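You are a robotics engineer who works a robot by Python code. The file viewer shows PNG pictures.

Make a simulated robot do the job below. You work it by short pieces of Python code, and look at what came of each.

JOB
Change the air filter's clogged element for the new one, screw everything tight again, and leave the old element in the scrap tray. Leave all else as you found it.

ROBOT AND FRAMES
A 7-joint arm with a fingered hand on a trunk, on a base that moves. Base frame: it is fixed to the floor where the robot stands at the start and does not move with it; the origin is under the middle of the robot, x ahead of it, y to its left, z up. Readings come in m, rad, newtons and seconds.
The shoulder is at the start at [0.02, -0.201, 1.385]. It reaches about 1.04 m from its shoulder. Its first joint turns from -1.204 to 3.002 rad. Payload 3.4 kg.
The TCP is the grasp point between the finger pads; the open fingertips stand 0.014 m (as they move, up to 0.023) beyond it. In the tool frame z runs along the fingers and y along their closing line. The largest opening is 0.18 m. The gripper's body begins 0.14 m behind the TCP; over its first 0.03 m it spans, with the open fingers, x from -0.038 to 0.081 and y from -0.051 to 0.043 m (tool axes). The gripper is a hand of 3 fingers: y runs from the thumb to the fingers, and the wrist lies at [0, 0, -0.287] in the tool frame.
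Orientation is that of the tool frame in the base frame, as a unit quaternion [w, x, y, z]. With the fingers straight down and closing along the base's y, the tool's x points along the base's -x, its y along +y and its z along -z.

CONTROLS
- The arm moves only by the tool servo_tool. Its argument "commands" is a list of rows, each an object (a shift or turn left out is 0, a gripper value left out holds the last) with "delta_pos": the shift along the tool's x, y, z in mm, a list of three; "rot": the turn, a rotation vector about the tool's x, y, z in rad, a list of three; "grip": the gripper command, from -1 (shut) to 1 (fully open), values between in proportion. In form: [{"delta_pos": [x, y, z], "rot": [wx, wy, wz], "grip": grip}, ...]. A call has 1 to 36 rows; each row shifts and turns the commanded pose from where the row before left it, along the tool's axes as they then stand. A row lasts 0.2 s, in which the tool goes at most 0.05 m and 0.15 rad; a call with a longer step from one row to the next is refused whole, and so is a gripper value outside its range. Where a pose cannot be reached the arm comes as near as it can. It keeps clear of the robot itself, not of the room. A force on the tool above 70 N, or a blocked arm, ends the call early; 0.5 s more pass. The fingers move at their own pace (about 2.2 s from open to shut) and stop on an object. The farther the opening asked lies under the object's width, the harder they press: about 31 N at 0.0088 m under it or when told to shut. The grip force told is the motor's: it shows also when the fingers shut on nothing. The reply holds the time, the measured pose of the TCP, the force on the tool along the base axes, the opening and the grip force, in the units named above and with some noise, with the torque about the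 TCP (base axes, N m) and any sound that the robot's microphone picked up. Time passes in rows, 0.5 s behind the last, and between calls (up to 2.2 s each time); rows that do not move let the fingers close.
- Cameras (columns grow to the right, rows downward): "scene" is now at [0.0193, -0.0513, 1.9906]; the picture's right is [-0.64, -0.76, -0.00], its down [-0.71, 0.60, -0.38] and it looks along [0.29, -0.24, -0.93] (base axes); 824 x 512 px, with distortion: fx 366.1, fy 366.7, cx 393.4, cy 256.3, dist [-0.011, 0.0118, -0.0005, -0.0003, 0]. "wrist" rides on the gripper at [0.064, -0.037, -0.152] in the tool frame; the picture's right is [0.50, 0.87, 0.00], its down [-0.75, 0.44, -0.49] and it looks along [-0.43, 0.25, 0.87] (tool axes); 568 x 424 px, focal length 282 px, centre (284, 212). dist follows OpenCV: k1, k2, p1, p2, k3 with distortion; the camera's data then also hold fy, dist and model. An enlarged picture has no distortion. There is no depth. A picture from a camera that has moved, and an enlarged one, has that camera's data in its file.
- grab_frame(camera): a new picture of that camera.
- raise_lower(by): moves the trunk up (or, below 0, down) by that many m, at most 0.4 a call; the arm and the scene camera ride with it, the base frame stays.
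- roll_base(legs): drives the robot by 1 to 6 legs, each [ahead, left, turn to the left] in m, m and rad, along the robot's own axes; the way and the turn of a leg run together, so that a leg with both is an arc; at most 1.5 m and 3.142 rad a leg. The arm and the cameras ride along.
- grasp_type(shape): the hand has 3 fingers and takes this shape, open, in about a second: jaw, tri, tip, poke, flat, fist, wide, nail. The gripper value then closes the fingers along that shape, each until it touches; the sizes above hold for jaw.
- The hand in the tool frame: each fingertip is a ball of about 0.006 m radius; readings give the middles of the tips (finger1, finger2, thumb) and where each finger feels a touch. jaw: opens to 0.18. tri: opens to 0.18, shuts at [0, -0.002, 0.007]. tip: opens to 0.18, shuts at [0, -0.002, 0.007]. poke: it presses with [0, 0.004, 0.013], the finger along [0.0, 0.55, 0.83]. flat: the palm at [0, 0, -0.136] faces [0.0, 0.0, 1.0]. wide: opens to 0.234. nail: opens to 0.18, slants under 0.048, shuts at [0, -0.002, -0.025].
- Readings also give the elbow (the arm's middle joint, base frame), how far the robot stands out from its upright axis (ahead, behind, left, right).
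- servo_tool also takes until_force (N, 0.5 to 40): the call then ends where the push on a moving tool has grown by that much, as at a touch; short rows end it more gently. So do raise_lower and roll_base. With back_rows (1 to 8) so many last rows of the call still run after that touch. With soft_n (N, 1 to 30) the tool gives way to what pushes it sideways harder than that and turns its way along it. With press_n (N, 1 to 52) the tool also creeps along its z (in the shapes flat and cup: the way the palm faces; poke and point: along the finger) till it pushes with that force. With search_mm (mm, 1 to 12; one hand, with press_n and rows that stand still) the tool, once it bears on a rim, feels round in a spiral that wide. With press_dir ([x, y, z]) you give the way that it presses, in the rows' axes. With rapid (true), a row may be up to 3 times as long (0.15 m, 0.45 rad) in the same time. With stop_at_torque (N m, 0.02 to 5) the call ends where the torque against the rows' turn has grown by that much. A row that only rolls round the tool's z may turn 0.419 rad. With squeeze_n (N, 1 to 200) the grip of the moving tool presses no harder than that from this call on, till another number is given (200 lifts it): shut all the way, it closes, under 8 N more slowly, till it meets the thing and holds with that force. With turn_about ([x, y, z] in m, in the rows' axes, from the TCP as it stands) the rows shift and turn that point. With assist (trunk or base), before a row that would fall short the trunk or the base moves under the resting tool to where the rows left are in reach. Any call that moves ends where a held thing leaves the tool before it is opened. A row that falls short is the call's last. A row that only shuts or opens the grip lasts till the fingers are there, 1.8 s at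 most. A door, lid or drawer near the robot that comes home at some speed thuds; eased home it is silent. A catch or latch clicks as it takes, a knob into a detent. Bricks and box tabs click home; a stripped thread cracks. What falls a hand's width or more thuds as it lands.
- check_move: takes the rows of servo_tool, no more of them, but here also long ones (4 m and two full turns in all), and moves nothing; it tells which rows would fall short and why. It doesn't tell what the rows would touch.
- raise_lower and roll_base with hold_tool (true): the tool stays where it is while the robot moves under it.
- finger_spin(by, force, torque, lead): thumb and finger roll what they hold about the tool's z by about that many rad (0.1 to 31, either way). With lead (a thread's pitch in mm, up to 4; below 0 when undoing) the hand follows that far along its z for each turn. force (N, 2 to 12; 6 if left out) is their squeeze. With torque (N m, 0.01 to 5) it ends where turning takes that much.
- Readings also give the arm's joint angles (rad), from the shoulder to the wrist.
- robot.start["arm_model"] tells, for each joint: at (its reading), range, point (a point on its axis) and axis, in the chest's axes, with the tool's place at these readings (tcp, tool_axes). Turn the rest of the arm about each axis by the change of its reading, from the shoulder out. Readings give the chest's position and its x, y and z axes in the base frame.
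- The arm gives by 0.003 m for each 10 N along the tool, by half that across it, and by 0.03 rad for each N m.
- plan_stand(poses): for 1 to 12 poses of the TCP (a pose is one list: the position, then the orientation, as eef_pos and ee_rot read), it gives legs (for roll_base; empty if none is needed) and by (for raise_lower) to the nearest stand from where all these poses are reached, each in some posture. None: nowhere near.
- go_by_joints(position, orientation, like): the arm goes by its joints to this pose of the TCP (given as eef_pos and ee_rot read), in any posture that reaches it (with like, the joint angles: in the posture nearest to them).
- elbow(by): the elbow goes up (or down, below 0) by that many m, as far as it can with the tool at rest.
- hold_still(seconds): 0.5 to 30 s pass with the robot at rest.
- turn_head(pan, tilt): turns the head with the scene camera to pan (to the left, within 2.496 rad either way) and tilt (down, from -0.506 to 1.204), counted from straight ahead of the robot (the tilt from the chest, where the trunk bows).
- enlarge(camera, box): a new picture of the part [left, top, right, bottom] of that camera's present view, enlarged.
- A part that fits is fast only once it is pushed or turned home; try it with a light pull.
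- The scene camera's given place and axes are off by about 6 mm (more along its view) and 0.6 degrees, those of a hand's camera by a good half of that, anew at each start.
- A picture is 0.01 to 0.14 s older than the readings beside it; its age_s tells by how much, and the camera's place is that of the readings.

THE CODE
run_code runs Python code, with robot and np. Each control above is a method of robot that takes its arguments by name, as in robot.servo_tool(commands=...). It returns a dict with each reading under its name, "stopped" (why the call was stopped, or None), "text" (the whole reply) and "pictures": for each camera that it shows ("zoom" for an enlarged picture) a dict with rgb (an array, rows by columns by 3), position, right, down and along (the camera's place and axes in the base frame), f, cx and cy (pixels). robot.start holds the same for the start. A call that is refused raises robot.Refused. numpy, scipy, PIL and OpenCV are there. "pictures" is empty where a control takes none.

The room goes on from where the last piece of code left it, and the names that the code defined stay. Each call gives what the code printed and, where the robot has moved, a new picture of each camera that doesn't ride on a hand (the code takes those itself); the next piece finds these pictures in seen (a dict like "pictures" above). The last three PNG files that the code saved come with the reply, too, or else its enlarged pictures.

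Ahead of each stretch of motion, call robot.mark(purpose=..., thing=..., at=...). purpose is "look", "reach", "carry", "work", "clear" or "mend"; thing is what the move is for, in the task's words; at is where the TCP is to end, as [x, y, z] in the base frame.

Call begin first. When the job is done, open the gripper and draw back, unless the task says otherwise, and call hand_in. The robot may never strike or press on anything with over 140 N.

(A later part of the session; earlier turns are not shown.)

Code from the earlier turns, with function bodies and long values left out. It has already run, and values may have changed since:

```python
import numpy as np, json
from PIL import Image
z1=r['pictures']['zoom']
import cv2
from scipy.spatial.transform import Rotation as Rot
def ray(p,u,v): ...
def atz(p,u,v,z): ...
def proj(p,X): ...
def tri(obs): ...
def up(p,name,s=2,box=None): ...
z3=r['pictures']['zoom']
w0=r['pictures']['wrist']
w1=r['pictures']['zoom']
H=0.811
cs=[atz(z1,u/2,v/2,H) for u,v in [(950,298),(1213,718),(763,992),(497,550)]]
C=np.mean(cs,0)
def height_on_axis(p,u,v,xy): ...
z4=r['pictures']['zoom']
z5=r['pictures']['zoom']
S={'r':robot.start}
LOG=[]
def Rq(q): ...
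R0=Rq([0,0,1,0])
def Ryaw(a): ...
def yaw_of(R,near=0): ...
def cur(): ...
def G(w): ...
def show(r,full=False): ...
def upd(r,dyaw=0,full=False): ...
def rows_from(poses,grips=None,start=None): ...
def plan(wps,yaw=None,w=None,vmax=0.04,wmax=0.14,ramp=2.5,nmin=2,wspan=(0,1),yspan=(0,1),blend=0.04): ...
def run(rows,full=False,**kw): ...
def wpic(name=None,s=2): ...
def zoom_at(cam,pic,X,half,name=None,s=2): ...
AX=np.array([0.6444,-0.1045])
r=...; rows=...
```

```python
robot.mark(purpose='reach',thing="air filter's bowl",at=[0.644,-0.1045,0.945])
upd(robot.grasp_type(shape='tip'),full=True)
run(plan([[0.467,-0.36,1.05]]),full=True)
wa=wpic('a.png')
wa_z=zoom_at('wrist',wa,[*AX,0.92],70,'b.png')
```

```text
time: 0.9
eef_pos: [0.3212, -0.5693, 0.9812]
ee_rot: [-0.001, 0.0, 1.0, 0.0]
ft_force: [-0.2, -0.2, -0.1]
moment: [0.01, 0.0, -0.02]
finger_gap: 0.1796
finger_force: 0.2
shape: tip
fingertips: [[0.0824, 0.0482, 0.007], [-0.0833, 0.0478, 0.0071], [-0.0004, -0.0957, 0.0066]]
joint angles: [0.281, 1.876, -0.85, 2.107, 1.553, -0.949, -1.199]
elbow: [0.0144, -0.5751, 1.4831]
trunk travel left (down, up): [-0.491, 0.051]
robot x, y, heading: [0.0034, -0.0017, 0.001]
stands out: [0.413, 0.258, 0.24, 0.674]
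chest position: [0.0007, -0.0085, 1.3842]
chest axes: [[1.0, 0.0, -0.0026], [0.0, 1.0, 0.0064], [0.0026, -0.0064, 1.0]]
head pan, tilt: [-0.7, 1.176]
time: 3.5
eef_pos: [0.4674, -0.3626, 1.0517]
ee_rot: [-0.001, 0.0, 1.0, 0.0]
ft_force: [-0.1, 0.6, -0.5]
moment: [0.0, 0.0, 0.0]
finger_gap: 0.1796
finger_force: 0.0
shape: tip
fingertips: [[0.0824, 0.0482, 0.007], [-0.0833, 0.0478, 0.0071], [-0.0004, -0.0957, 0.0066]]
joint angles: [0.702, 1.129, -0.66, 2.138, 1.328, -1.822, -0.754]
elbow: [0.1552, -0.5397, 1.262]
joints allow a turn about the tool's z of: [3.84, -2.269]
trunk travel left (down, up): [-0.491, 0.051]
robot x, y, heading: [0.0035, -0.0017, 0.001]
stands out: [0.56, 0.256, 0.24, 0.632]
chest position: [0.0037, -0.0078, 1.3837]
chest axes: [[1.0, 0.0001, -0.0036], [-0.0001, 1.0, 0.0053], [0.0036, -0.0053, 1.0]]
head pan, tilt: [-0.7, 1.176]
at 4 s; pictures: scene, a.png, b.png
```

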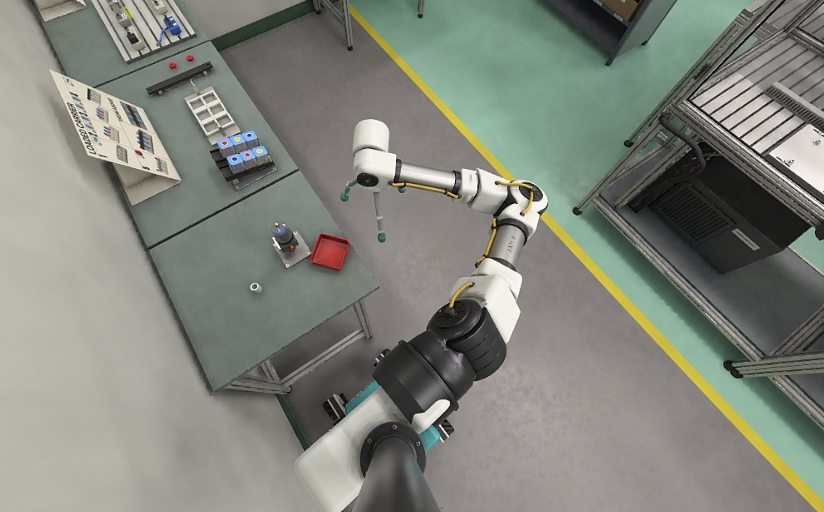

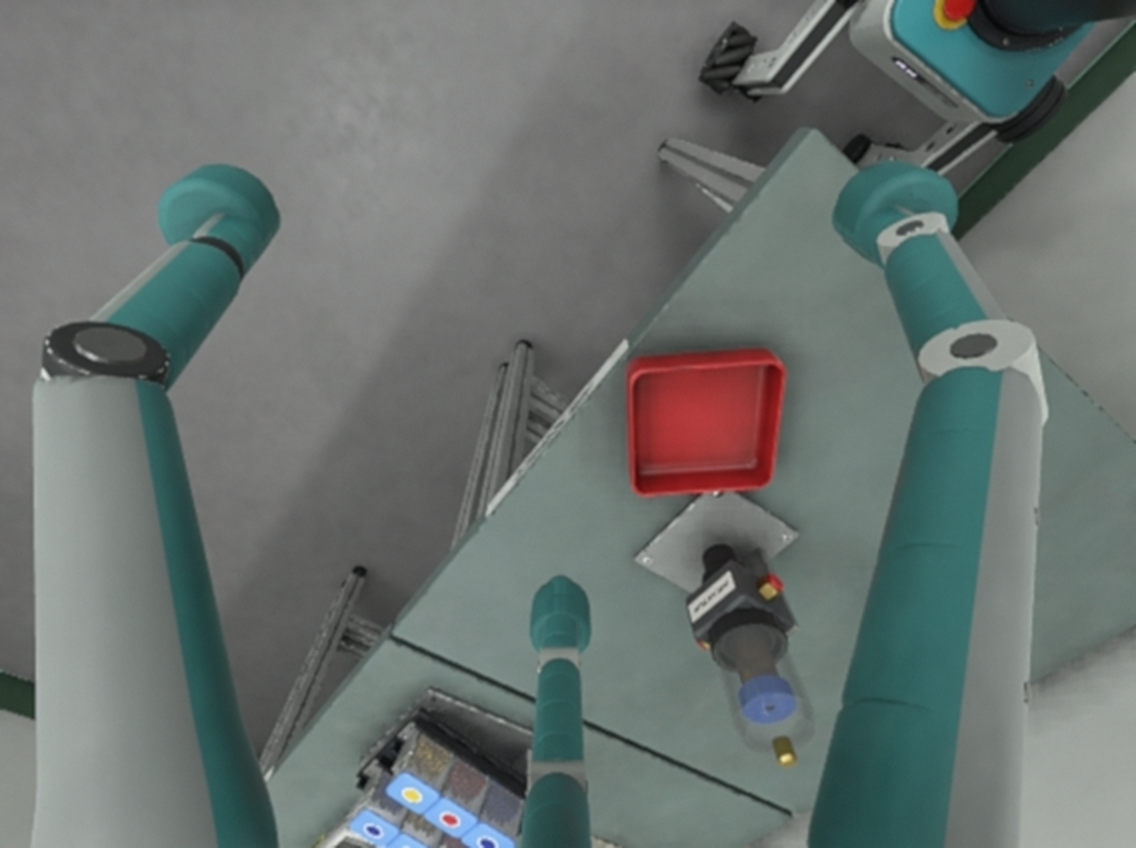

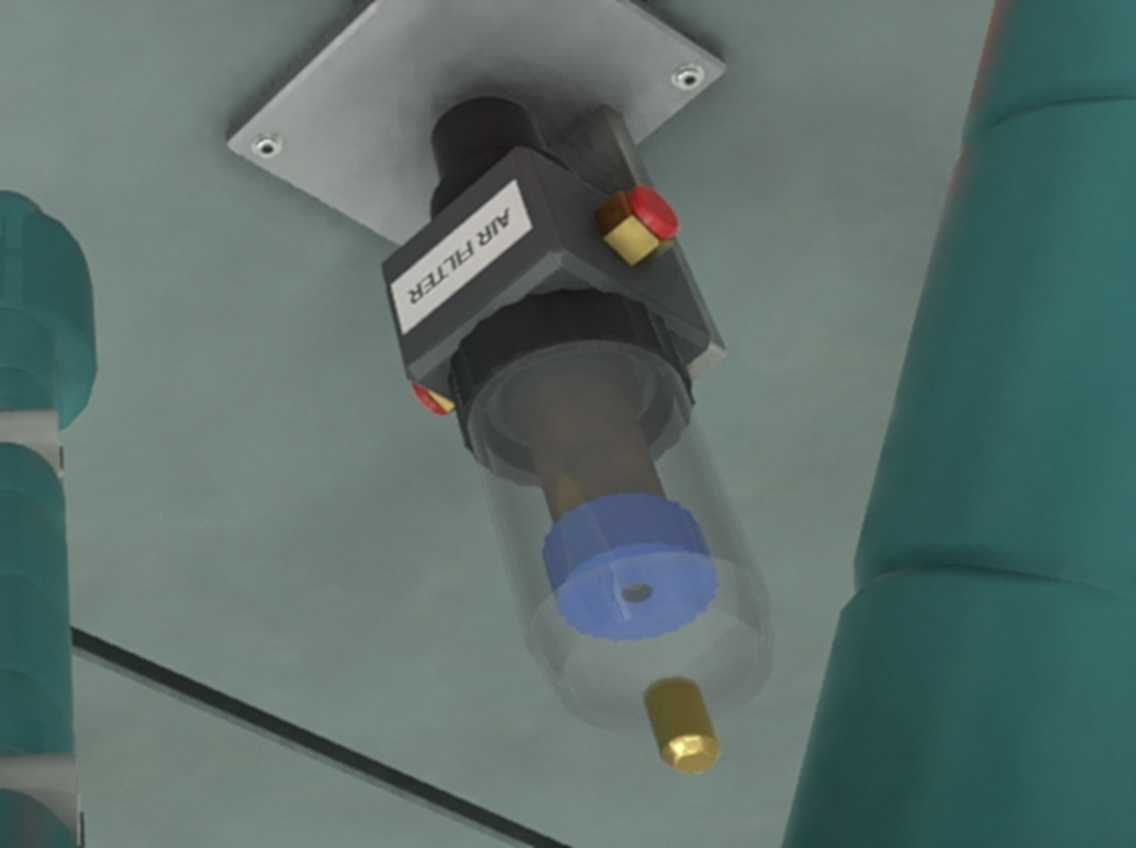

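```python
print('screw1',tri([(wa_z,267/2,147/2),(z1,927/2,345/2)]), tri([(wa_z,267/2,147/2),(w1,405/2,641/2)]))
print('screw3',tri([(wa_z,688/2,77/2),(z1,773/2,932/2)]))
print('drain',tri([(wa_z,692/2,757/2),(z1,562/2,178/2)]))
print('hole',tri([(wa_z,637/2,592/2),(z1,627/2,277/2)]))
print('body corner',tri([(wa_z,560/2,255/2),(z1,922/2,468/2)]))
print('table corner',tri([(wa,812/2,128/2),(z3,1398/2,117/2)]))
wb_z=zoom_at('wrist',wa,[*AX,0.945],42,None); Image.fromarray(wb_z['rgb']).rotate(180).resize((1420,1060),Image.LANCZOS).save('a.png')
```

```text
screw1 (array([ 0.6876, -0.15  ,  0.8073]), [0.0014750324756871483, 0.0014750324756870933]) (array([ 0.677 , -0.1584,  0.82  ]), [0.00030830825674797117, 0.00030830825674793804])
screw3 (array([ 0.6016, -0.0578,  0.8097]), [0.00245507387764203, 0.002455073877641765])
drain (array([ 0.643 , -0.1048,  1.0012]), [0.0011633867879033454, 0.0011633867879033155])
hole (array([ 0.6427, -0.1049,  0.9651]), [0.0010503860164582895, 0.0010503860164582678])
body corner (array([ 0.6142, -0.1276,  0.9014]), [0.0017212398963784123, 0.001721239896378564])
table corner (array([ 0.341 , -0.2557,  0.7999]), [0.004144454411560604, 0.004144454411560478])
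at 4 s; pictures: a.png
```

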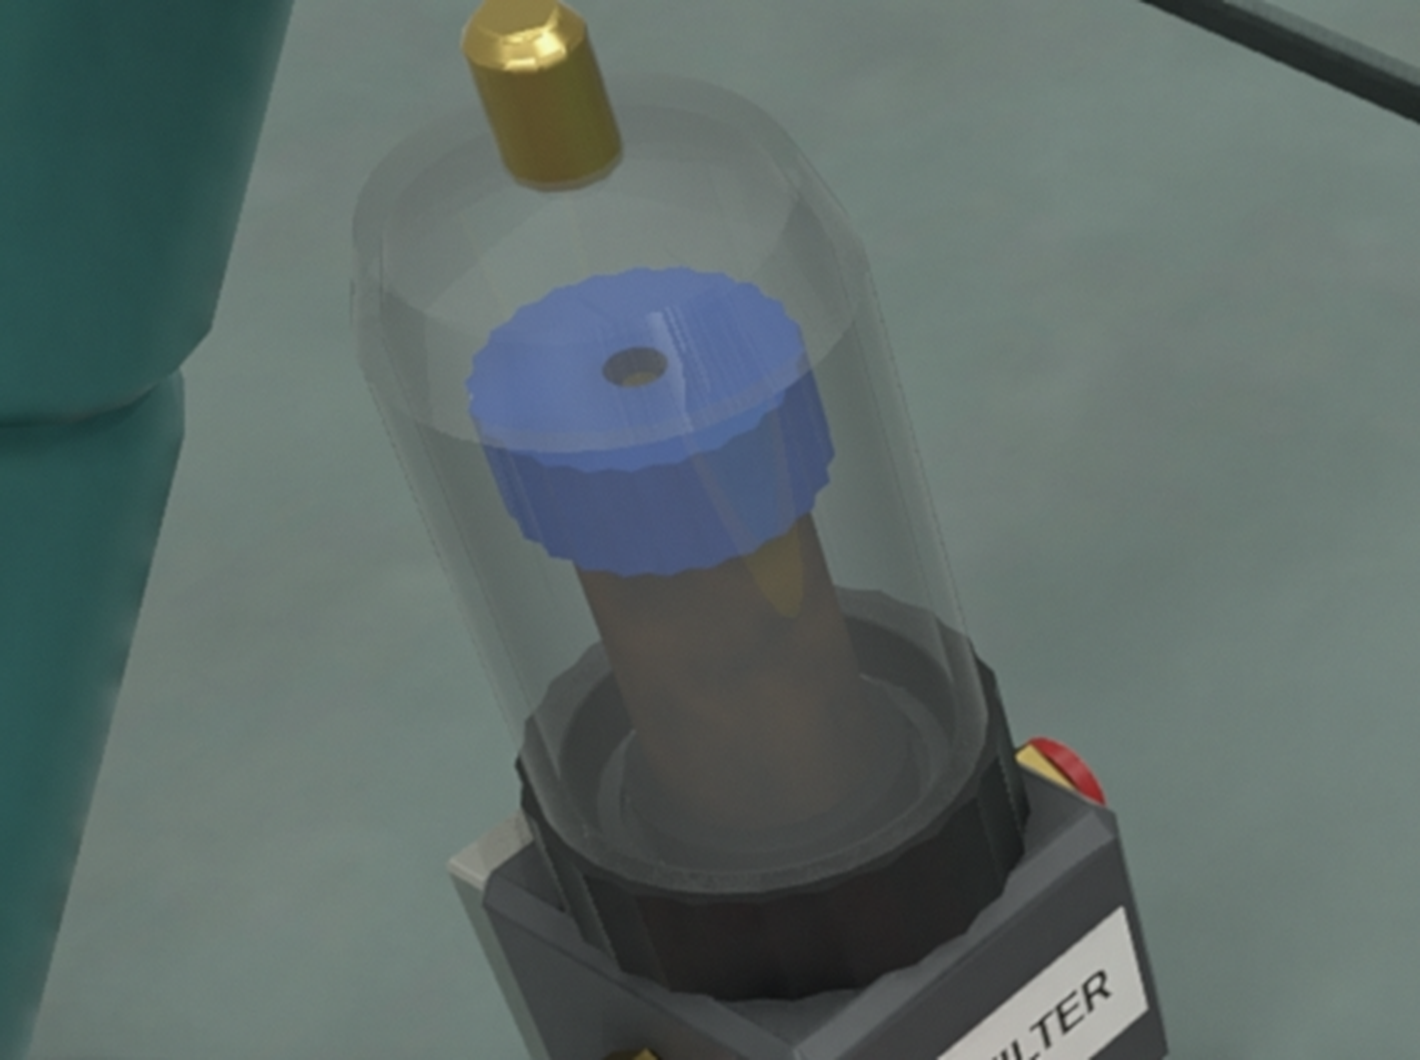

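```python
AX=np.array([0.643,-0.105])
rows=plan([[*AX,1.035]],yaw=2.4,w=0.09)
print(len(rows), robot.check_move(commands=rows)['text'])
run(rows,full=True)
wc=wpic('a.png')
wc_z=zoom_at('wrist',wc,[*AX,0.95],70,'b.png')
```

```text
20 every row is in reach
fingertips at the last pose, as now bent (base frame): [[0.735, -0.082, 1.029], [0.613, -0.194, 1.029], [0.577, -0.032, 1.028]]
time: 8.8
eef_pos: [0.641, -0.1029, 1.0365]
ee_rot: [0.003, 0.931, 0.364, 0.003]
ft_force: [-0.2, 0.2, -1.0]
moment: [-0.01, -0.02, -0.01]
finger_gap: 0.0895
finger_force: 0.1
shape: tip
fingertips: [[0.0433, 0.0267, 0.0071], [-0.0441, 0.0245, 0.0069], [-0.0004, -0.0509, 0.0073]]
joint angles: [1.187, 0.426, -1.154, 1.524, 1.19, -1.791, 1.806]
elbow: [0.3604, -0.3324, 1.2614]
joints allow a turn about the tool's z of: [1.222, -4.712]
trunk travel left (down, up): [-0.491, 0.051]
robot x, y, heading: [0.0034, -0.0017, 0.001]
stands out: [0.725, 0.256, 0.24, 0.42]
chest position: [0.0055, -0.004, 1.3838]
chest axes: [[1.0, 0.0, -0.0051], [0.0, 1.0, 0.0032], [0.0051, -0.0032, 1.0]]
head pan, tilt: [-0.7, 1.176]
at 9 s; pictures: scene, a.png, b.png
```

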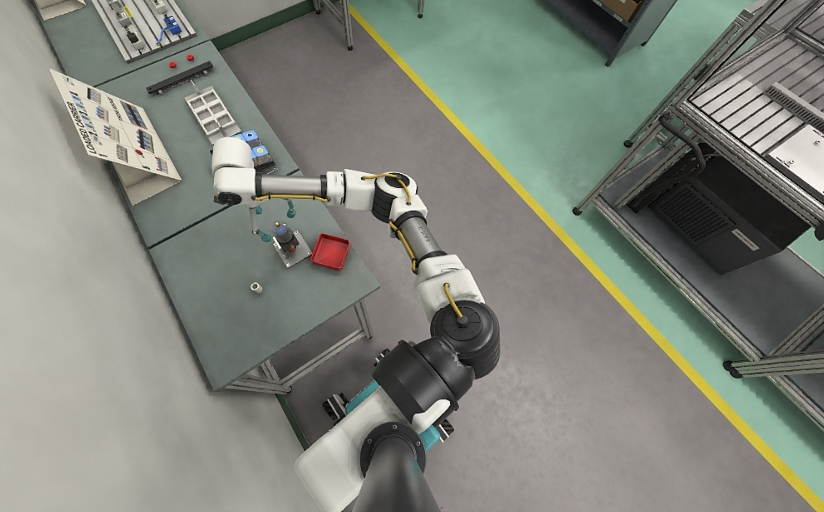

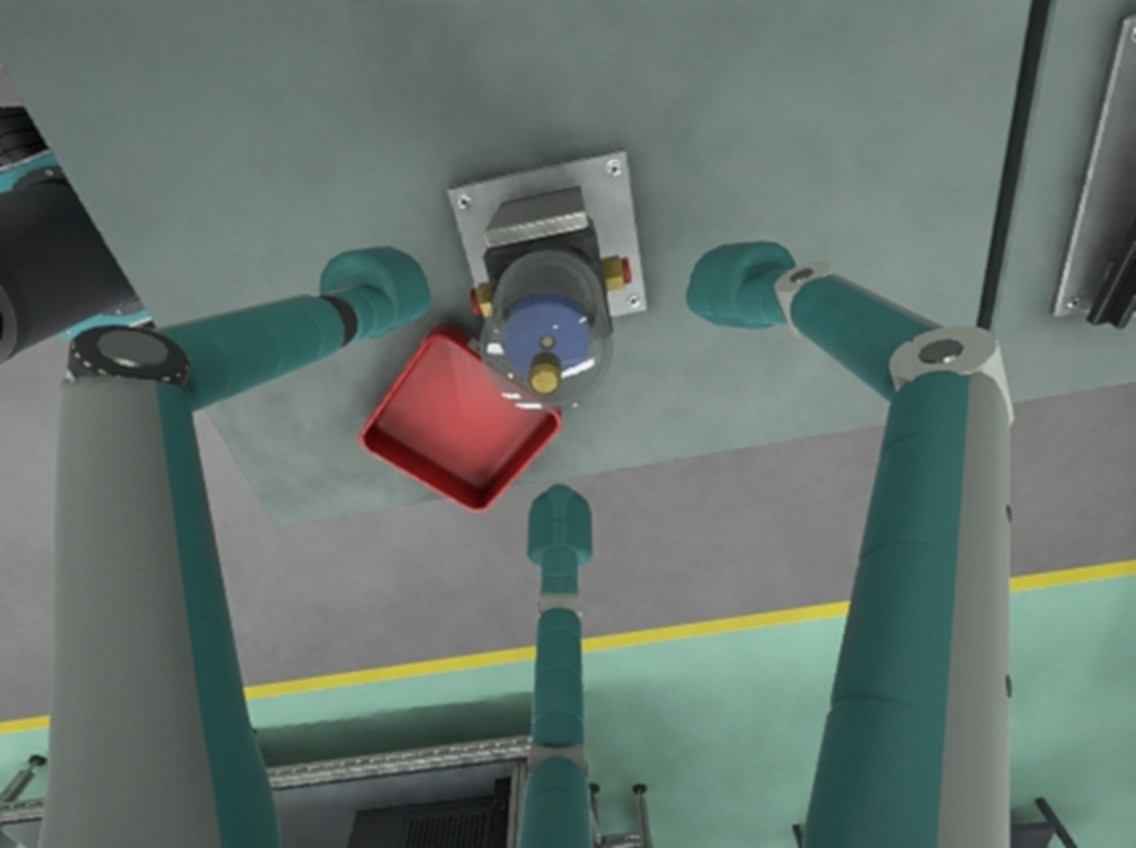

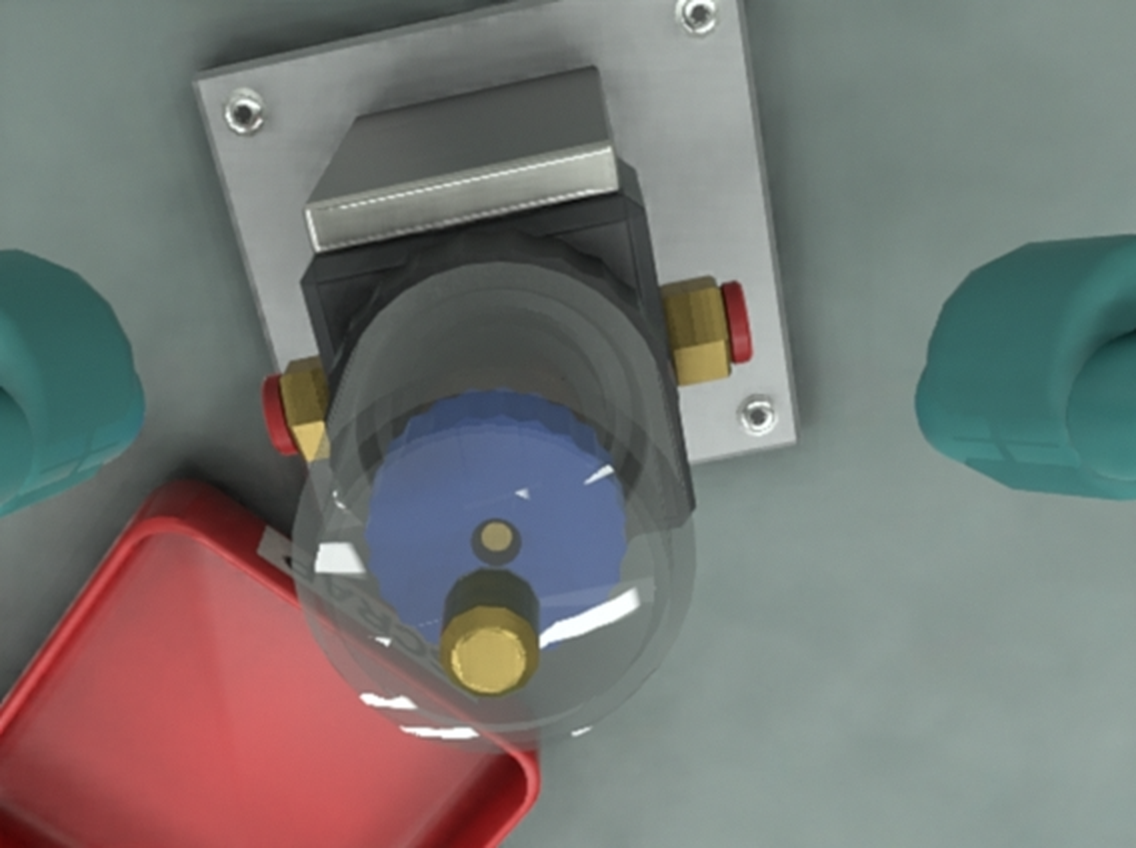

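```python
from scipy.optimize import least_squares
for nm,X in dict(s1=[0.6876,-0.15,0.81],s2=[0.6954,-0.0674,0.81],s3=[0.6016,-0.0578,0.81],drain=[0.643,-0.105,1.001],hole=[0.643,-0.105,0.965]).items(): print(nm,proj(wc_z,X)*2)
# camera relative to tool
for p in (wa,wc,wc_z):
    P,R=p['tcp']; print(R.inv().apply(p['position']-P),R.inv().apply(p['right']),R.inv().apply(p['along']))
def corr(p,x):
    """x: shift (m) and turn (rad) of the camera in its own axes"""
    B=np.array([p['right'],p['down'],p['along']]).T
    B2=B@Rot.from_rotvec(x[3:6]).as_matrix(); q=dict(p); q['position']=p['position']+B@x[:3]; q['right'],q['down'],q['along']=B2.T; return q
OBS=[('w',w1,'s1',405/2,641/2),('w',w1,'s2',579/2,722/2),
 ('s',z1,'s1',927/2,346/2),('s',z1,'s2',546/2,562/2),('s',z1,'s3',773/2,933/2),('s',z1,'drain',562/2,178/2),('s',z1,'hole',627/2,277/2),('s',z1,'stud',628/2,284/2),
 ('s',z3,'tc',1398/2,117/2),('w',wa,'tc',812/2,128/2),('w',wc,'tc',279/2,526/2),
 ('w',wa_z,'s1',267/2,147/2),('w',wa_z,'s3',688/2,77/2),('w',wa_z,'drain',692/2,758/2),('w',wa_z,'hole',637/2,592/2),
 ('w',wc_z,'s1',758/2,414/2),('w',wc_z,'s2',699/2,13/2),('w',wc_z,'s3',244/2,112/2),('w',wc_z,'drain',490/2,658/2),('w',wc_z,'hole',496/2,541/2),('w',wc_z,'stud',496/2,536/2)]
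def BA(OBS,extra=None,verbose=True,vert=(('drain','hole'),('stud','hole'))):
    names=sorted({o[2] for o in OBS}); X0=[]
    for n in names: X0.append(tri([(o[1],o[3],o[4]) for o in OBS if o[2]==n])[0])
    pics=[]
    for o in OBS:
        key=(o[0],tuple(np.round(o[1]['position'],4)))
        if key not in pics: pics.append(key)
    def unpack(x): return x[:6],x[6:12],dict(zip(names,x[12:12+3*len(names)].reshape(-1,3))),x[12+3*len(names):].reshape(-1,6)
    def res(x):
        cw,cs,L,e=unpack(x); out=list(cw[:3]/0.003)+list(cw[3:]/0.005)+list(cs[:3]/0.006)+list(cs[3:]/0.009)
        out+=list((e[:,:3]/0.0004).ravel())+list((e[:,3:]/0.001).ravel())
        for c,p,n,u,v in OBS:
            k=pics.index((c,tuple(np.round(p['position'],4))))
            out+=list((proj(corr(p,(cw if c=='w' else cs)+e[k]),L[n])-[u,v])/1.0)
        for a,b in vert:
            if a in L and b in L: out+=list((L[a]-L[b])[:2]/0.0002)
        if extra: out+=list(extra(cw,cs,L))
        return np.array(out)
    s=least_squares(res,np.r_[np.zeros(12),np.ravel(X0),np.zeros(6*len(pics))],x_scale=0.001)
    cw,cs,L,e=unpack(s.x); sd=np.sqrt(np.diag(np.linalg.inv(s.jac.T@s.jac)))
    if verbose:
        print('cost',2*s.cost,'cw',cw,'+-',sd[:6],'cs',cs)
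        for i,n in enumerate(names): print(n,L[n],sd[12+3*i:15+3*i])
    return cw,cs,L
cw,cs,L=BA(OBS)
P,R=wc['tcp']; im=cv2.resize(wc['rgb'],None,fx=2,fy=2,interpolation=cv2.INTER_CUBIC)
for t in S['r']['fingertips']:
    X=P+R.apply(t); print(proj(wc,X)*2,proj(corr(wc,cw),X)*2)
```

```text
s1 [815.3095 357.3396]
s2 [758.155  -49.1019]
s3 [299.0102  55.0089]
drain [576.4396 561.4626]
hole [572.3224 459.4143]
[ 0.0632 -0.0359 -0.1496] [ 0.4994  0.8664 -0.0008] [-0.4263  0.2466  0.8702]
[ 0.0645 -0.0363 -0.1499] [0.4972 0.8676 0.0019] [-0.43    0.2444  0.8691]
[ 0.0645 -0.0363 -0.1499] [0.4972 0.8676 0.0019] [-0.43    0.2444  0.8691]
cost 9.342351585869487 cw [ 0.0017 -0.0002 -0.0011 -0.0024  0.0037 -0.0004] +- [0.0009 0.0019 0.0025 0.003  0.0019 0.0028] cs [ 0.0034  0.001   0.0034  0.0022  0.0035 -0.0036]
drain [ 0.6332 -0.1109  1.0093] [0.0007 0.0009 0.0033]
hole [ 0.6331 -0.1108  0.9737] [0.0007 0.0009 0.0035]
s1 [ 0.6747 -0.1556  0.823 ] [0.0008 0.0009 0.0042]
s2 [ 0.6836 -0.0744  0.8226] [0.001  0.0012 0.0043]
s3 [ 0.592  -0.0648  0.8228] [0.0009 0.0012 0.0042]
stud [ 0.6331 -0.1108  0.9715] [0.0007 0.0009 0.0035]
tc [ 0.3379 -0.2591  0.8097] [0.0016 0.0013 0.0045]
[723.9248 303.1943] [714.7206 303.4252]
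[565.3146 511.3752] [558.311  509.9883]
[411.3486 300.5337] [404.1447 300.3952]
at 9 s; pictures: none, as the robot has not moved
```

```python
def overlay(p,circles,name,s=2,c=None,rot=False):
    q=corr(p,c) if c is not None else p
    im=np.ascontiguousarray(cv2.resize(p['rgb'],None,fx=s,fy=s,interpolation=cv2.INTER_CUBIC))
    for (x,y,zz,rr) in circles:
        for a in np.linspace(0,2*np.pi,48,endpoint=False):
            u,v=proj(q,[x+rr*np.cos(a),y+rr*np.sin(a),zz])*s
            if abs(u)<1e4 and abs(v)<1e4: cv2.circle(im,(int(round(u)),int(round(v))),1,(255,255,0),-1)
    I=Image.fromarray(im); (I.rotate(180) if rot else I).save(name)
AX=L['hole'][:2].copy()
cir=[(*AX,0.9737,0.0175),(*AX,0.960,0.0175),(*AX,0.983,0.025),(*AX,0.927,0.028),(*AX,0.911,0.028),(*AX,0.921,0.0135)]
overlay(wb_z,cir,'a.png',2.5,cw,True); overlay(wc_z,cir,'b.png',2,cw); overlay(z1,cir,'c.png',2,cs)
```

```text
at 9 s; pictures: a.png, b.png, c.png
```

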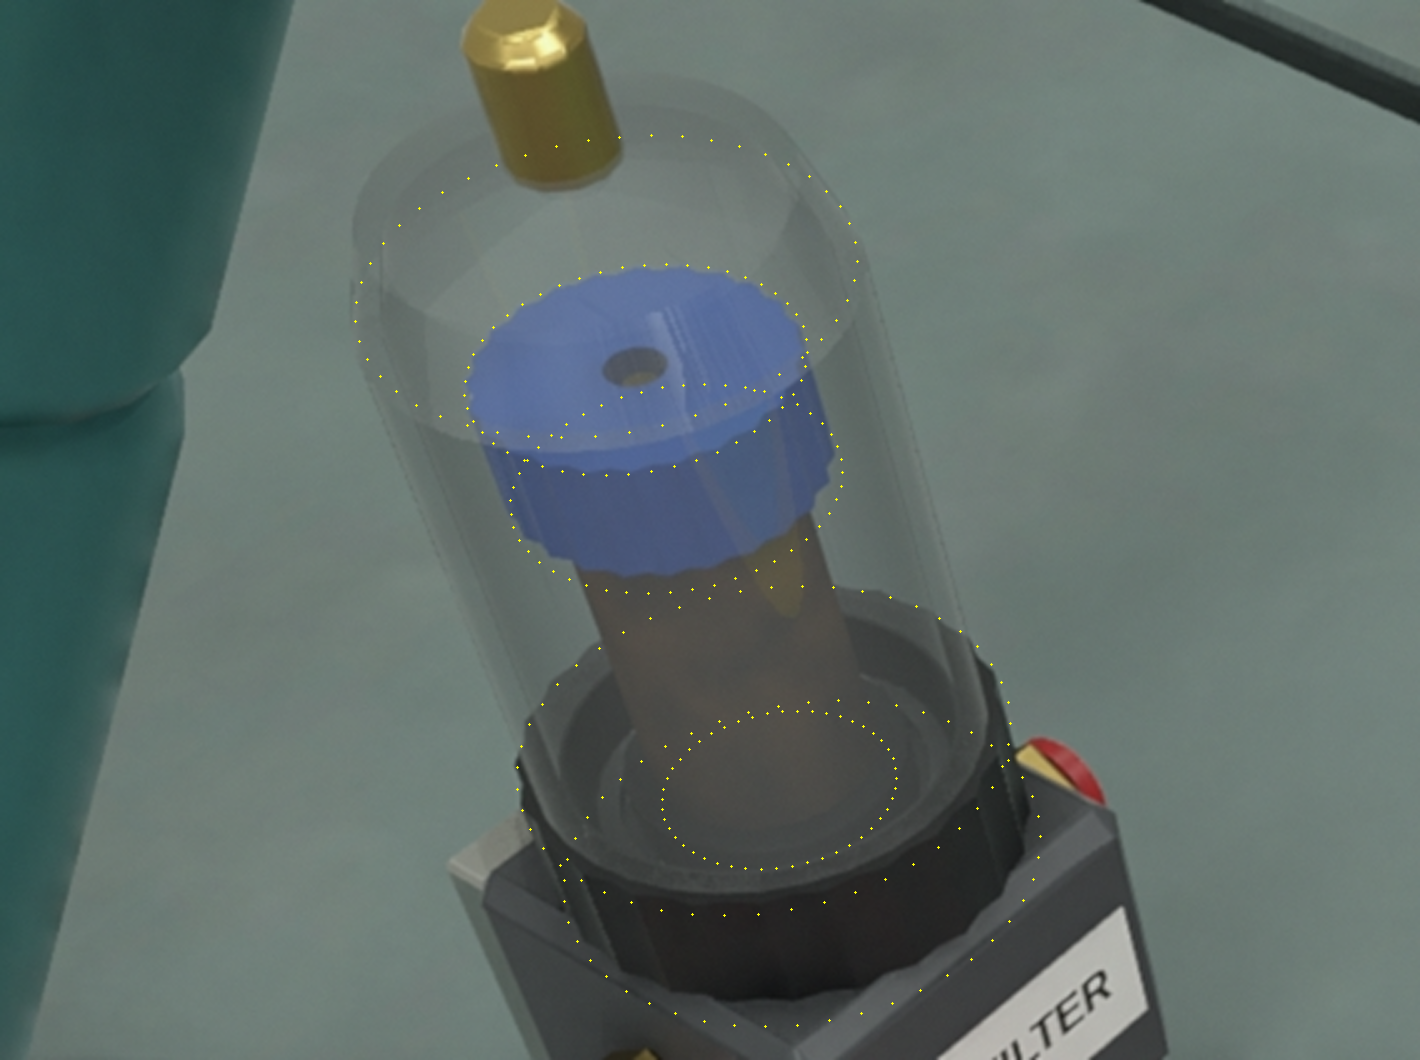

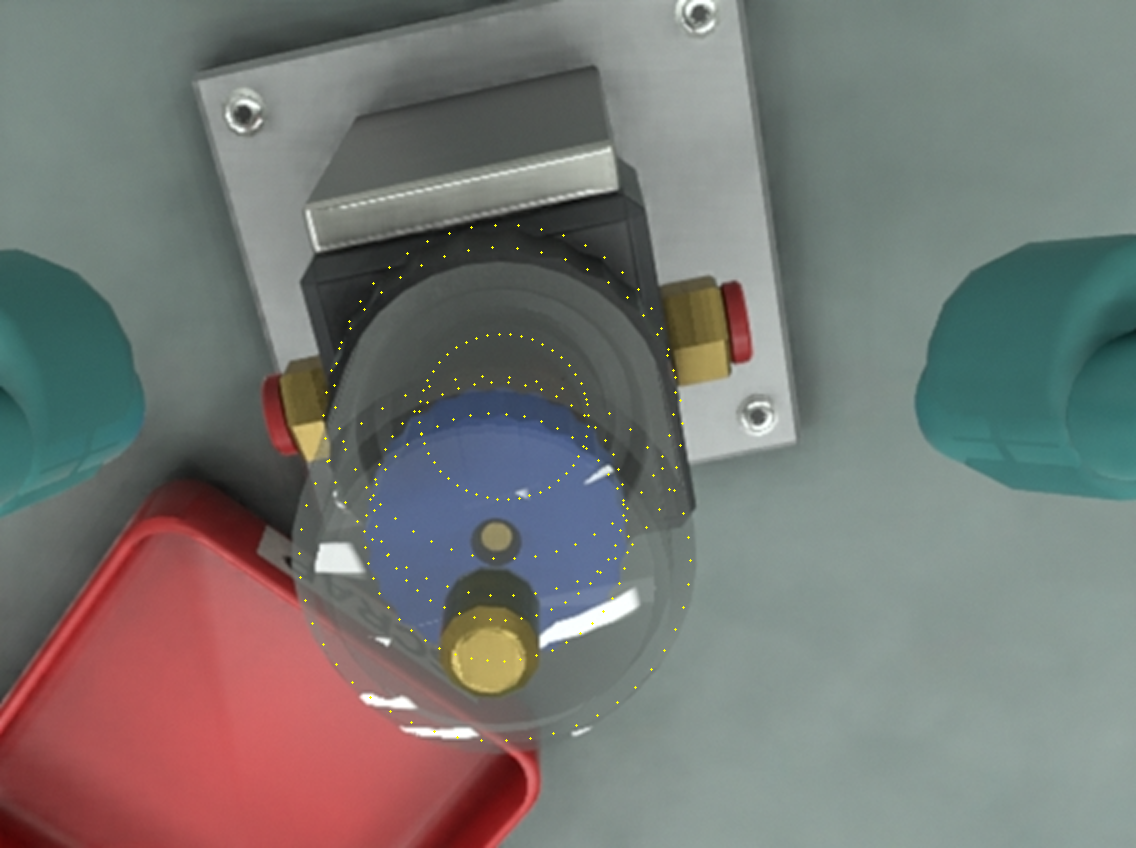

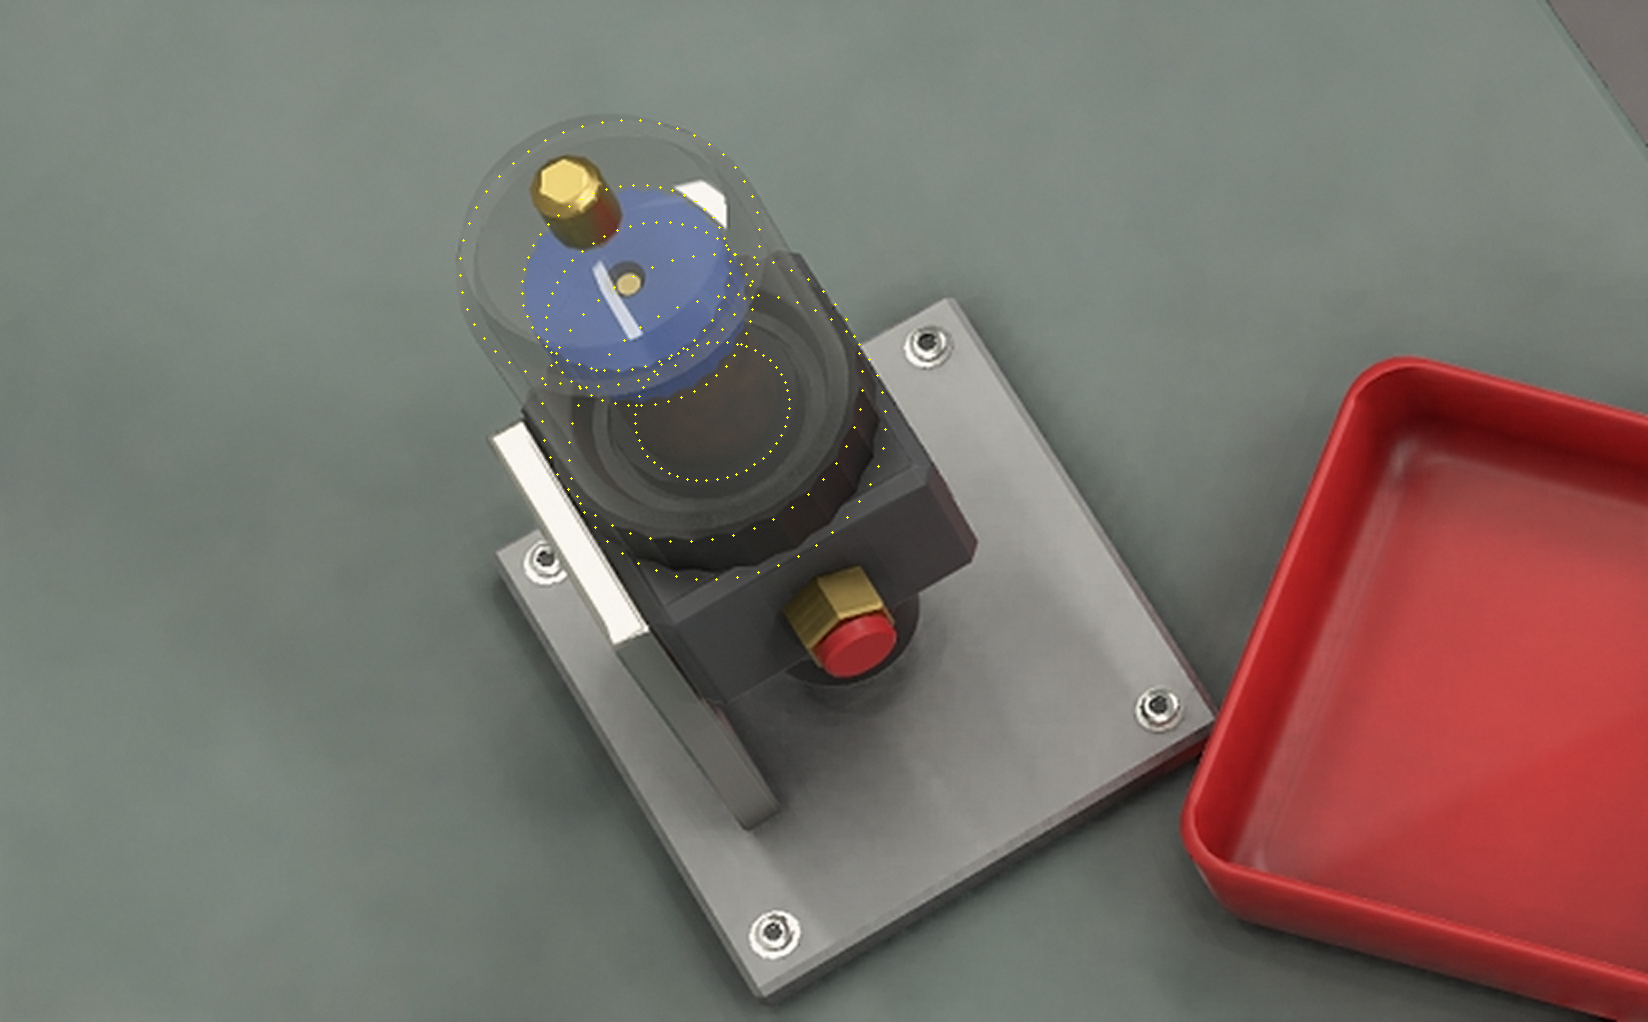

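```python
for i in range(3):
    r=robot.grab_frame(camera='wrist'); print(repr(r['text']), [k for k in r]); p=r['pictures']['wrist']; print(p['position'],p['along'],p['right'])
print(wc['position'],wc['along'])
for p in (w0,):
    P,R=np.array(robot.start['eef_pos']),R0; print(R.inv().apply(p['position']-P),R.inv().apply(p['right']),R.inv().apply(p['along']))
```

```text
'taken' ['stopped', 'text', 'taken', 'pictures']
[ 0.6626 -0.032   1.1863] [-0.1435 -0.4742 -0.8686] [ 0.9538 -0.3003  0.0065]
'taken' ['stopped', 'text', 'taken', 'pictures']
[ 0.6626 -0.032   1.1863] [-0.1435 -0.4742 -0.8686] [ 0.9538 -0.3003  0.0065]
'taken' ['stopped', 'text', 'taken', 'pictures']
[ 0.6626 -0.032   1.1863] [-0.1435 -0.4742 -0.8686] [ 0.9538 -0.3003  0.0065]
[ 0.6626 -0.032   1.1863] [-0.1435 -0.4742 -0.8686]
[ 0.064  -0.0382 -0.1508] [ 0.4987  0.8667 -0.0009] [-0.4274  0.2469  0.8697]
at 9 s; pictures: none, as the robot has not moved
```

```python
robot.mark(purpose='reach',thing="air filter's bowl",at=[*map(float,AX),0.951])
rows=plan([[*AX,1.012],[*AX,0.951]],yaw=3.45,w=0.072,vmax=0.02,wspan=(0.4,1),blend=0.02)
print(len(rows)); run(rows,full=True)
wd=wpic('a.png')
wd_z=zoom_at('wrist',wd,[*AX,0.975],85,'b.png')
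for n in ('drain','hole','stud','s1','s2','s3'): print(n,proj(corr(wd_z,cw),L[n])*2,proj(corr(wd,cw),L[n])*2)
```

```text
10
time: 11.3
eef_pos: [0.6332, -0.1105, 0.9508]
ee_rot: [-0.001, 0.988, -0.155, -0.001]
ft_force: [0.0, -0.6, 0.6]
moment: [-0.01, -0.01, 0.04]
finger_gap: 0.071
finger_force: 0.1
shape: tip
fingertips: [[0.0365, 0.0212, 0.0069], [-0.0368, 0.0211, 0.0084], [0.0001, -0.0424, 0.0084]]
joint angles: [1.002, 0.4, -1.082, 1.475, 1.018, -1.733, 2.779]
elbow: [0.3361, -0.3219, 1.2022]
joints allow a turn about the tool's z of: [1.047, -5.76]
trunk travel left (down, up): [-0.491, 0.051]
robot x, y, heading: [0.0034, -0.0017, 0.001]
stands out: [0.73, 0.256, 0.24, 0.413]
chest position: [0.0056, -0.0051, 1.3844]
chest axes: [[1.0, 0.0, -0.0049], [0.0, 1.0, 0.0032], [0.0049, -0.0032, 1.0]]
head pan, tilt: [-0.7, 1.176]
drain [548.0672 629.0231] [560.9689 514.2393]
hole [550.5446 416.692 ] [561.9624 429.0898]
stud [550.1895 406.8897] [561.8201 425.1588]
s1 [ 835.6461 -129.1903] [676.2945 210.1787]
s2 [ 416.9966 -283.1908] [508.4067 148.4211]
s3 [300.9872 179.2177] [461.8843 333.8572]
at 11 s; pictures: scene, a.png, b.png
```

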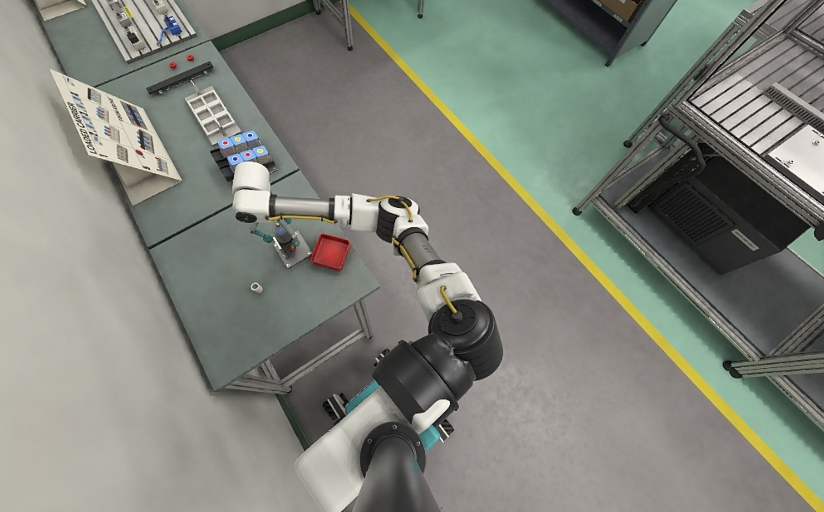

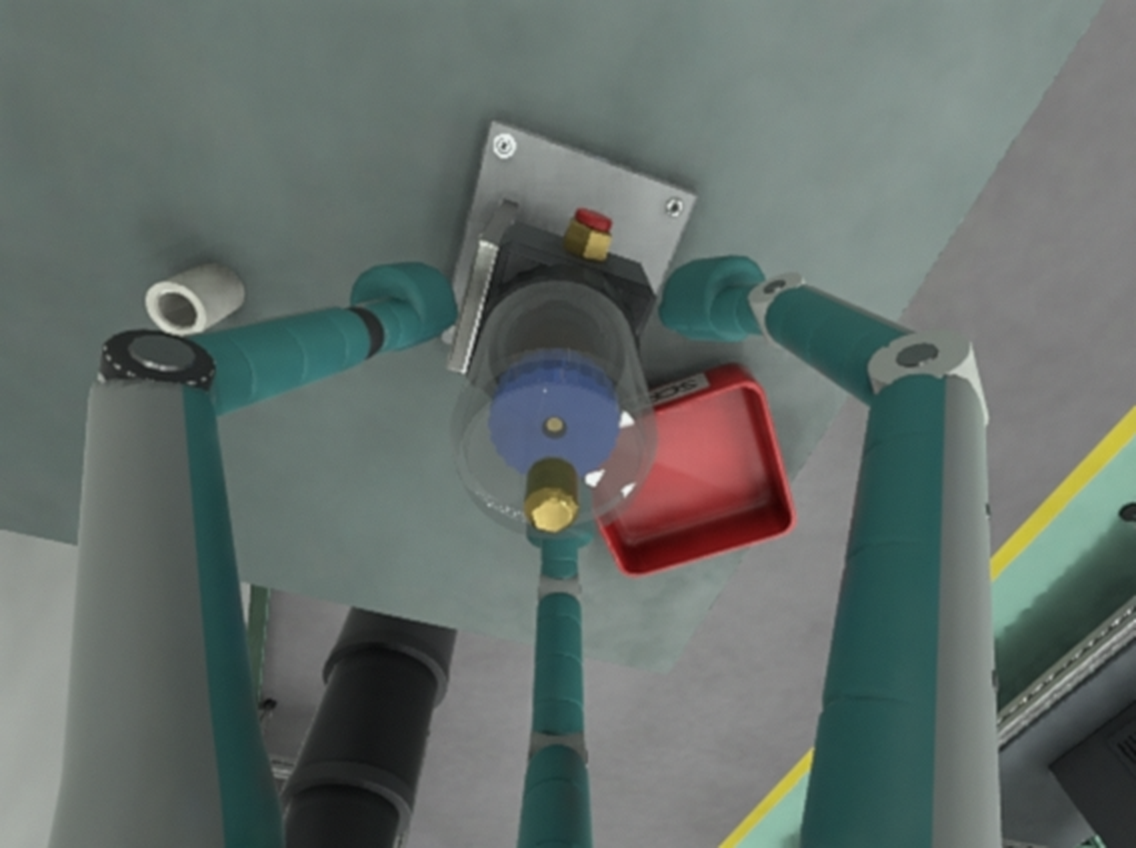

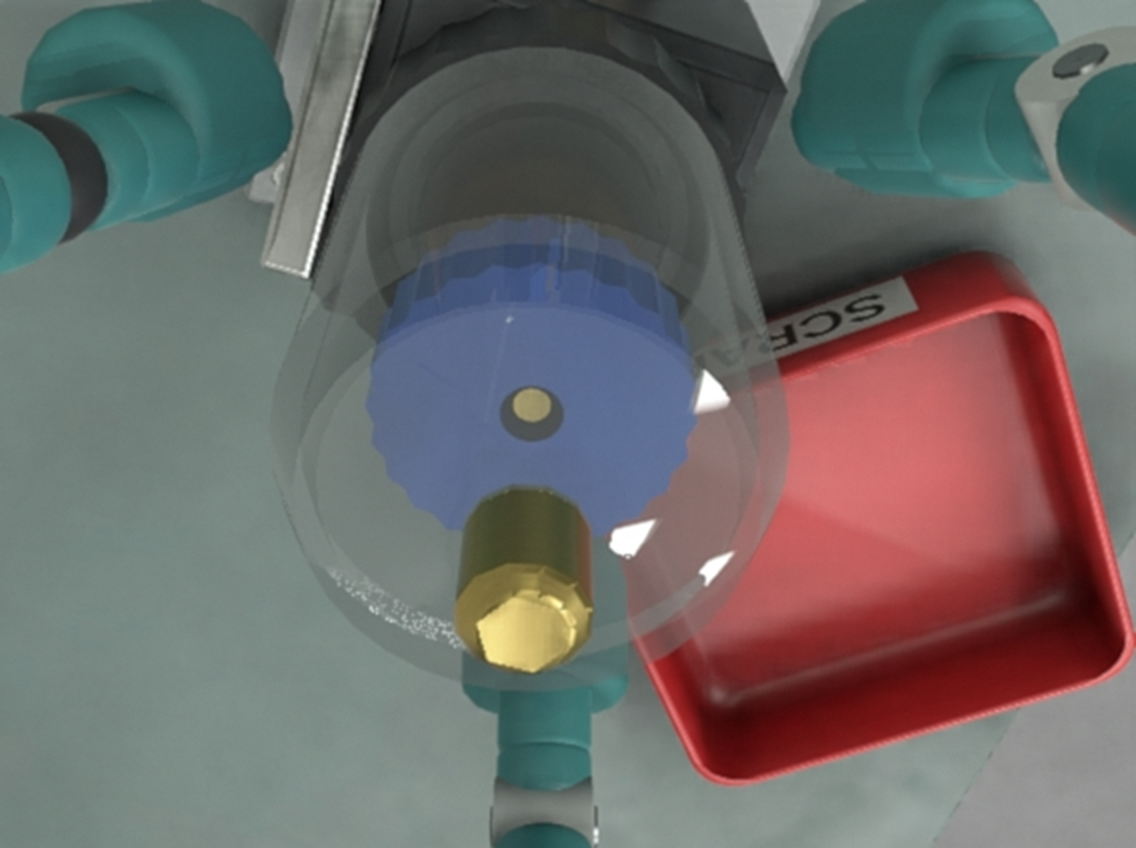

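```python
we_z=robot.enlarge(camera='wrist',box=[60,120,140,180])['pictures']['zoom']; up(we_z,'a.png',2)
wf_z=robot.enlarge(camera='wrist',box=[230,50,370,155])['pictures']['zoom']; up(wf_z,'b.png',2)
OBS+=[('w',wd_z,'drain',526/2,633/2),('w',wd_z,'hole',532/2,413/2),('w',wd_z,'stud',532/2,405/2)]
cw,cs,L=BA(OBS)
```

```text
cost 16.163013302529247 cw [ 0.0027 -0.0013 -0.0016 -0.0042  0.0026  0.0015] +- [0.0007 0.0016 0.0024 0.0025 0.0016 0.0024] cs [ 0.0012  0.0025  0.0015  0.003   0.0046 -0.0026]
drain [ 0.634  -0.1099  1.0095] [0.0005 0.0006 0.0032]
hole [ 0.634  -0.1098  0.9734] [0.0005 0.0006 0.0033]
s1 [ 0.6754 -0.155   0.823 ] [0.0006 0.0007 0.0039]
s2 [ 0.6844 -0.0736  0.8228] [0.0008 0.0009 0.004 ]
s3 [ 0.5927 -0.0639  0.8226] [0.0007 0.0009 0.0039]
stud [ 0.634  -0.1098  0.9714] [0.0005 0.0006 0.0033]
tc [ 0.3379 -0.2581  0.8097] [0.0015 0.0011 0.0043]
at 11 s; pictures: a.png, b.png
```

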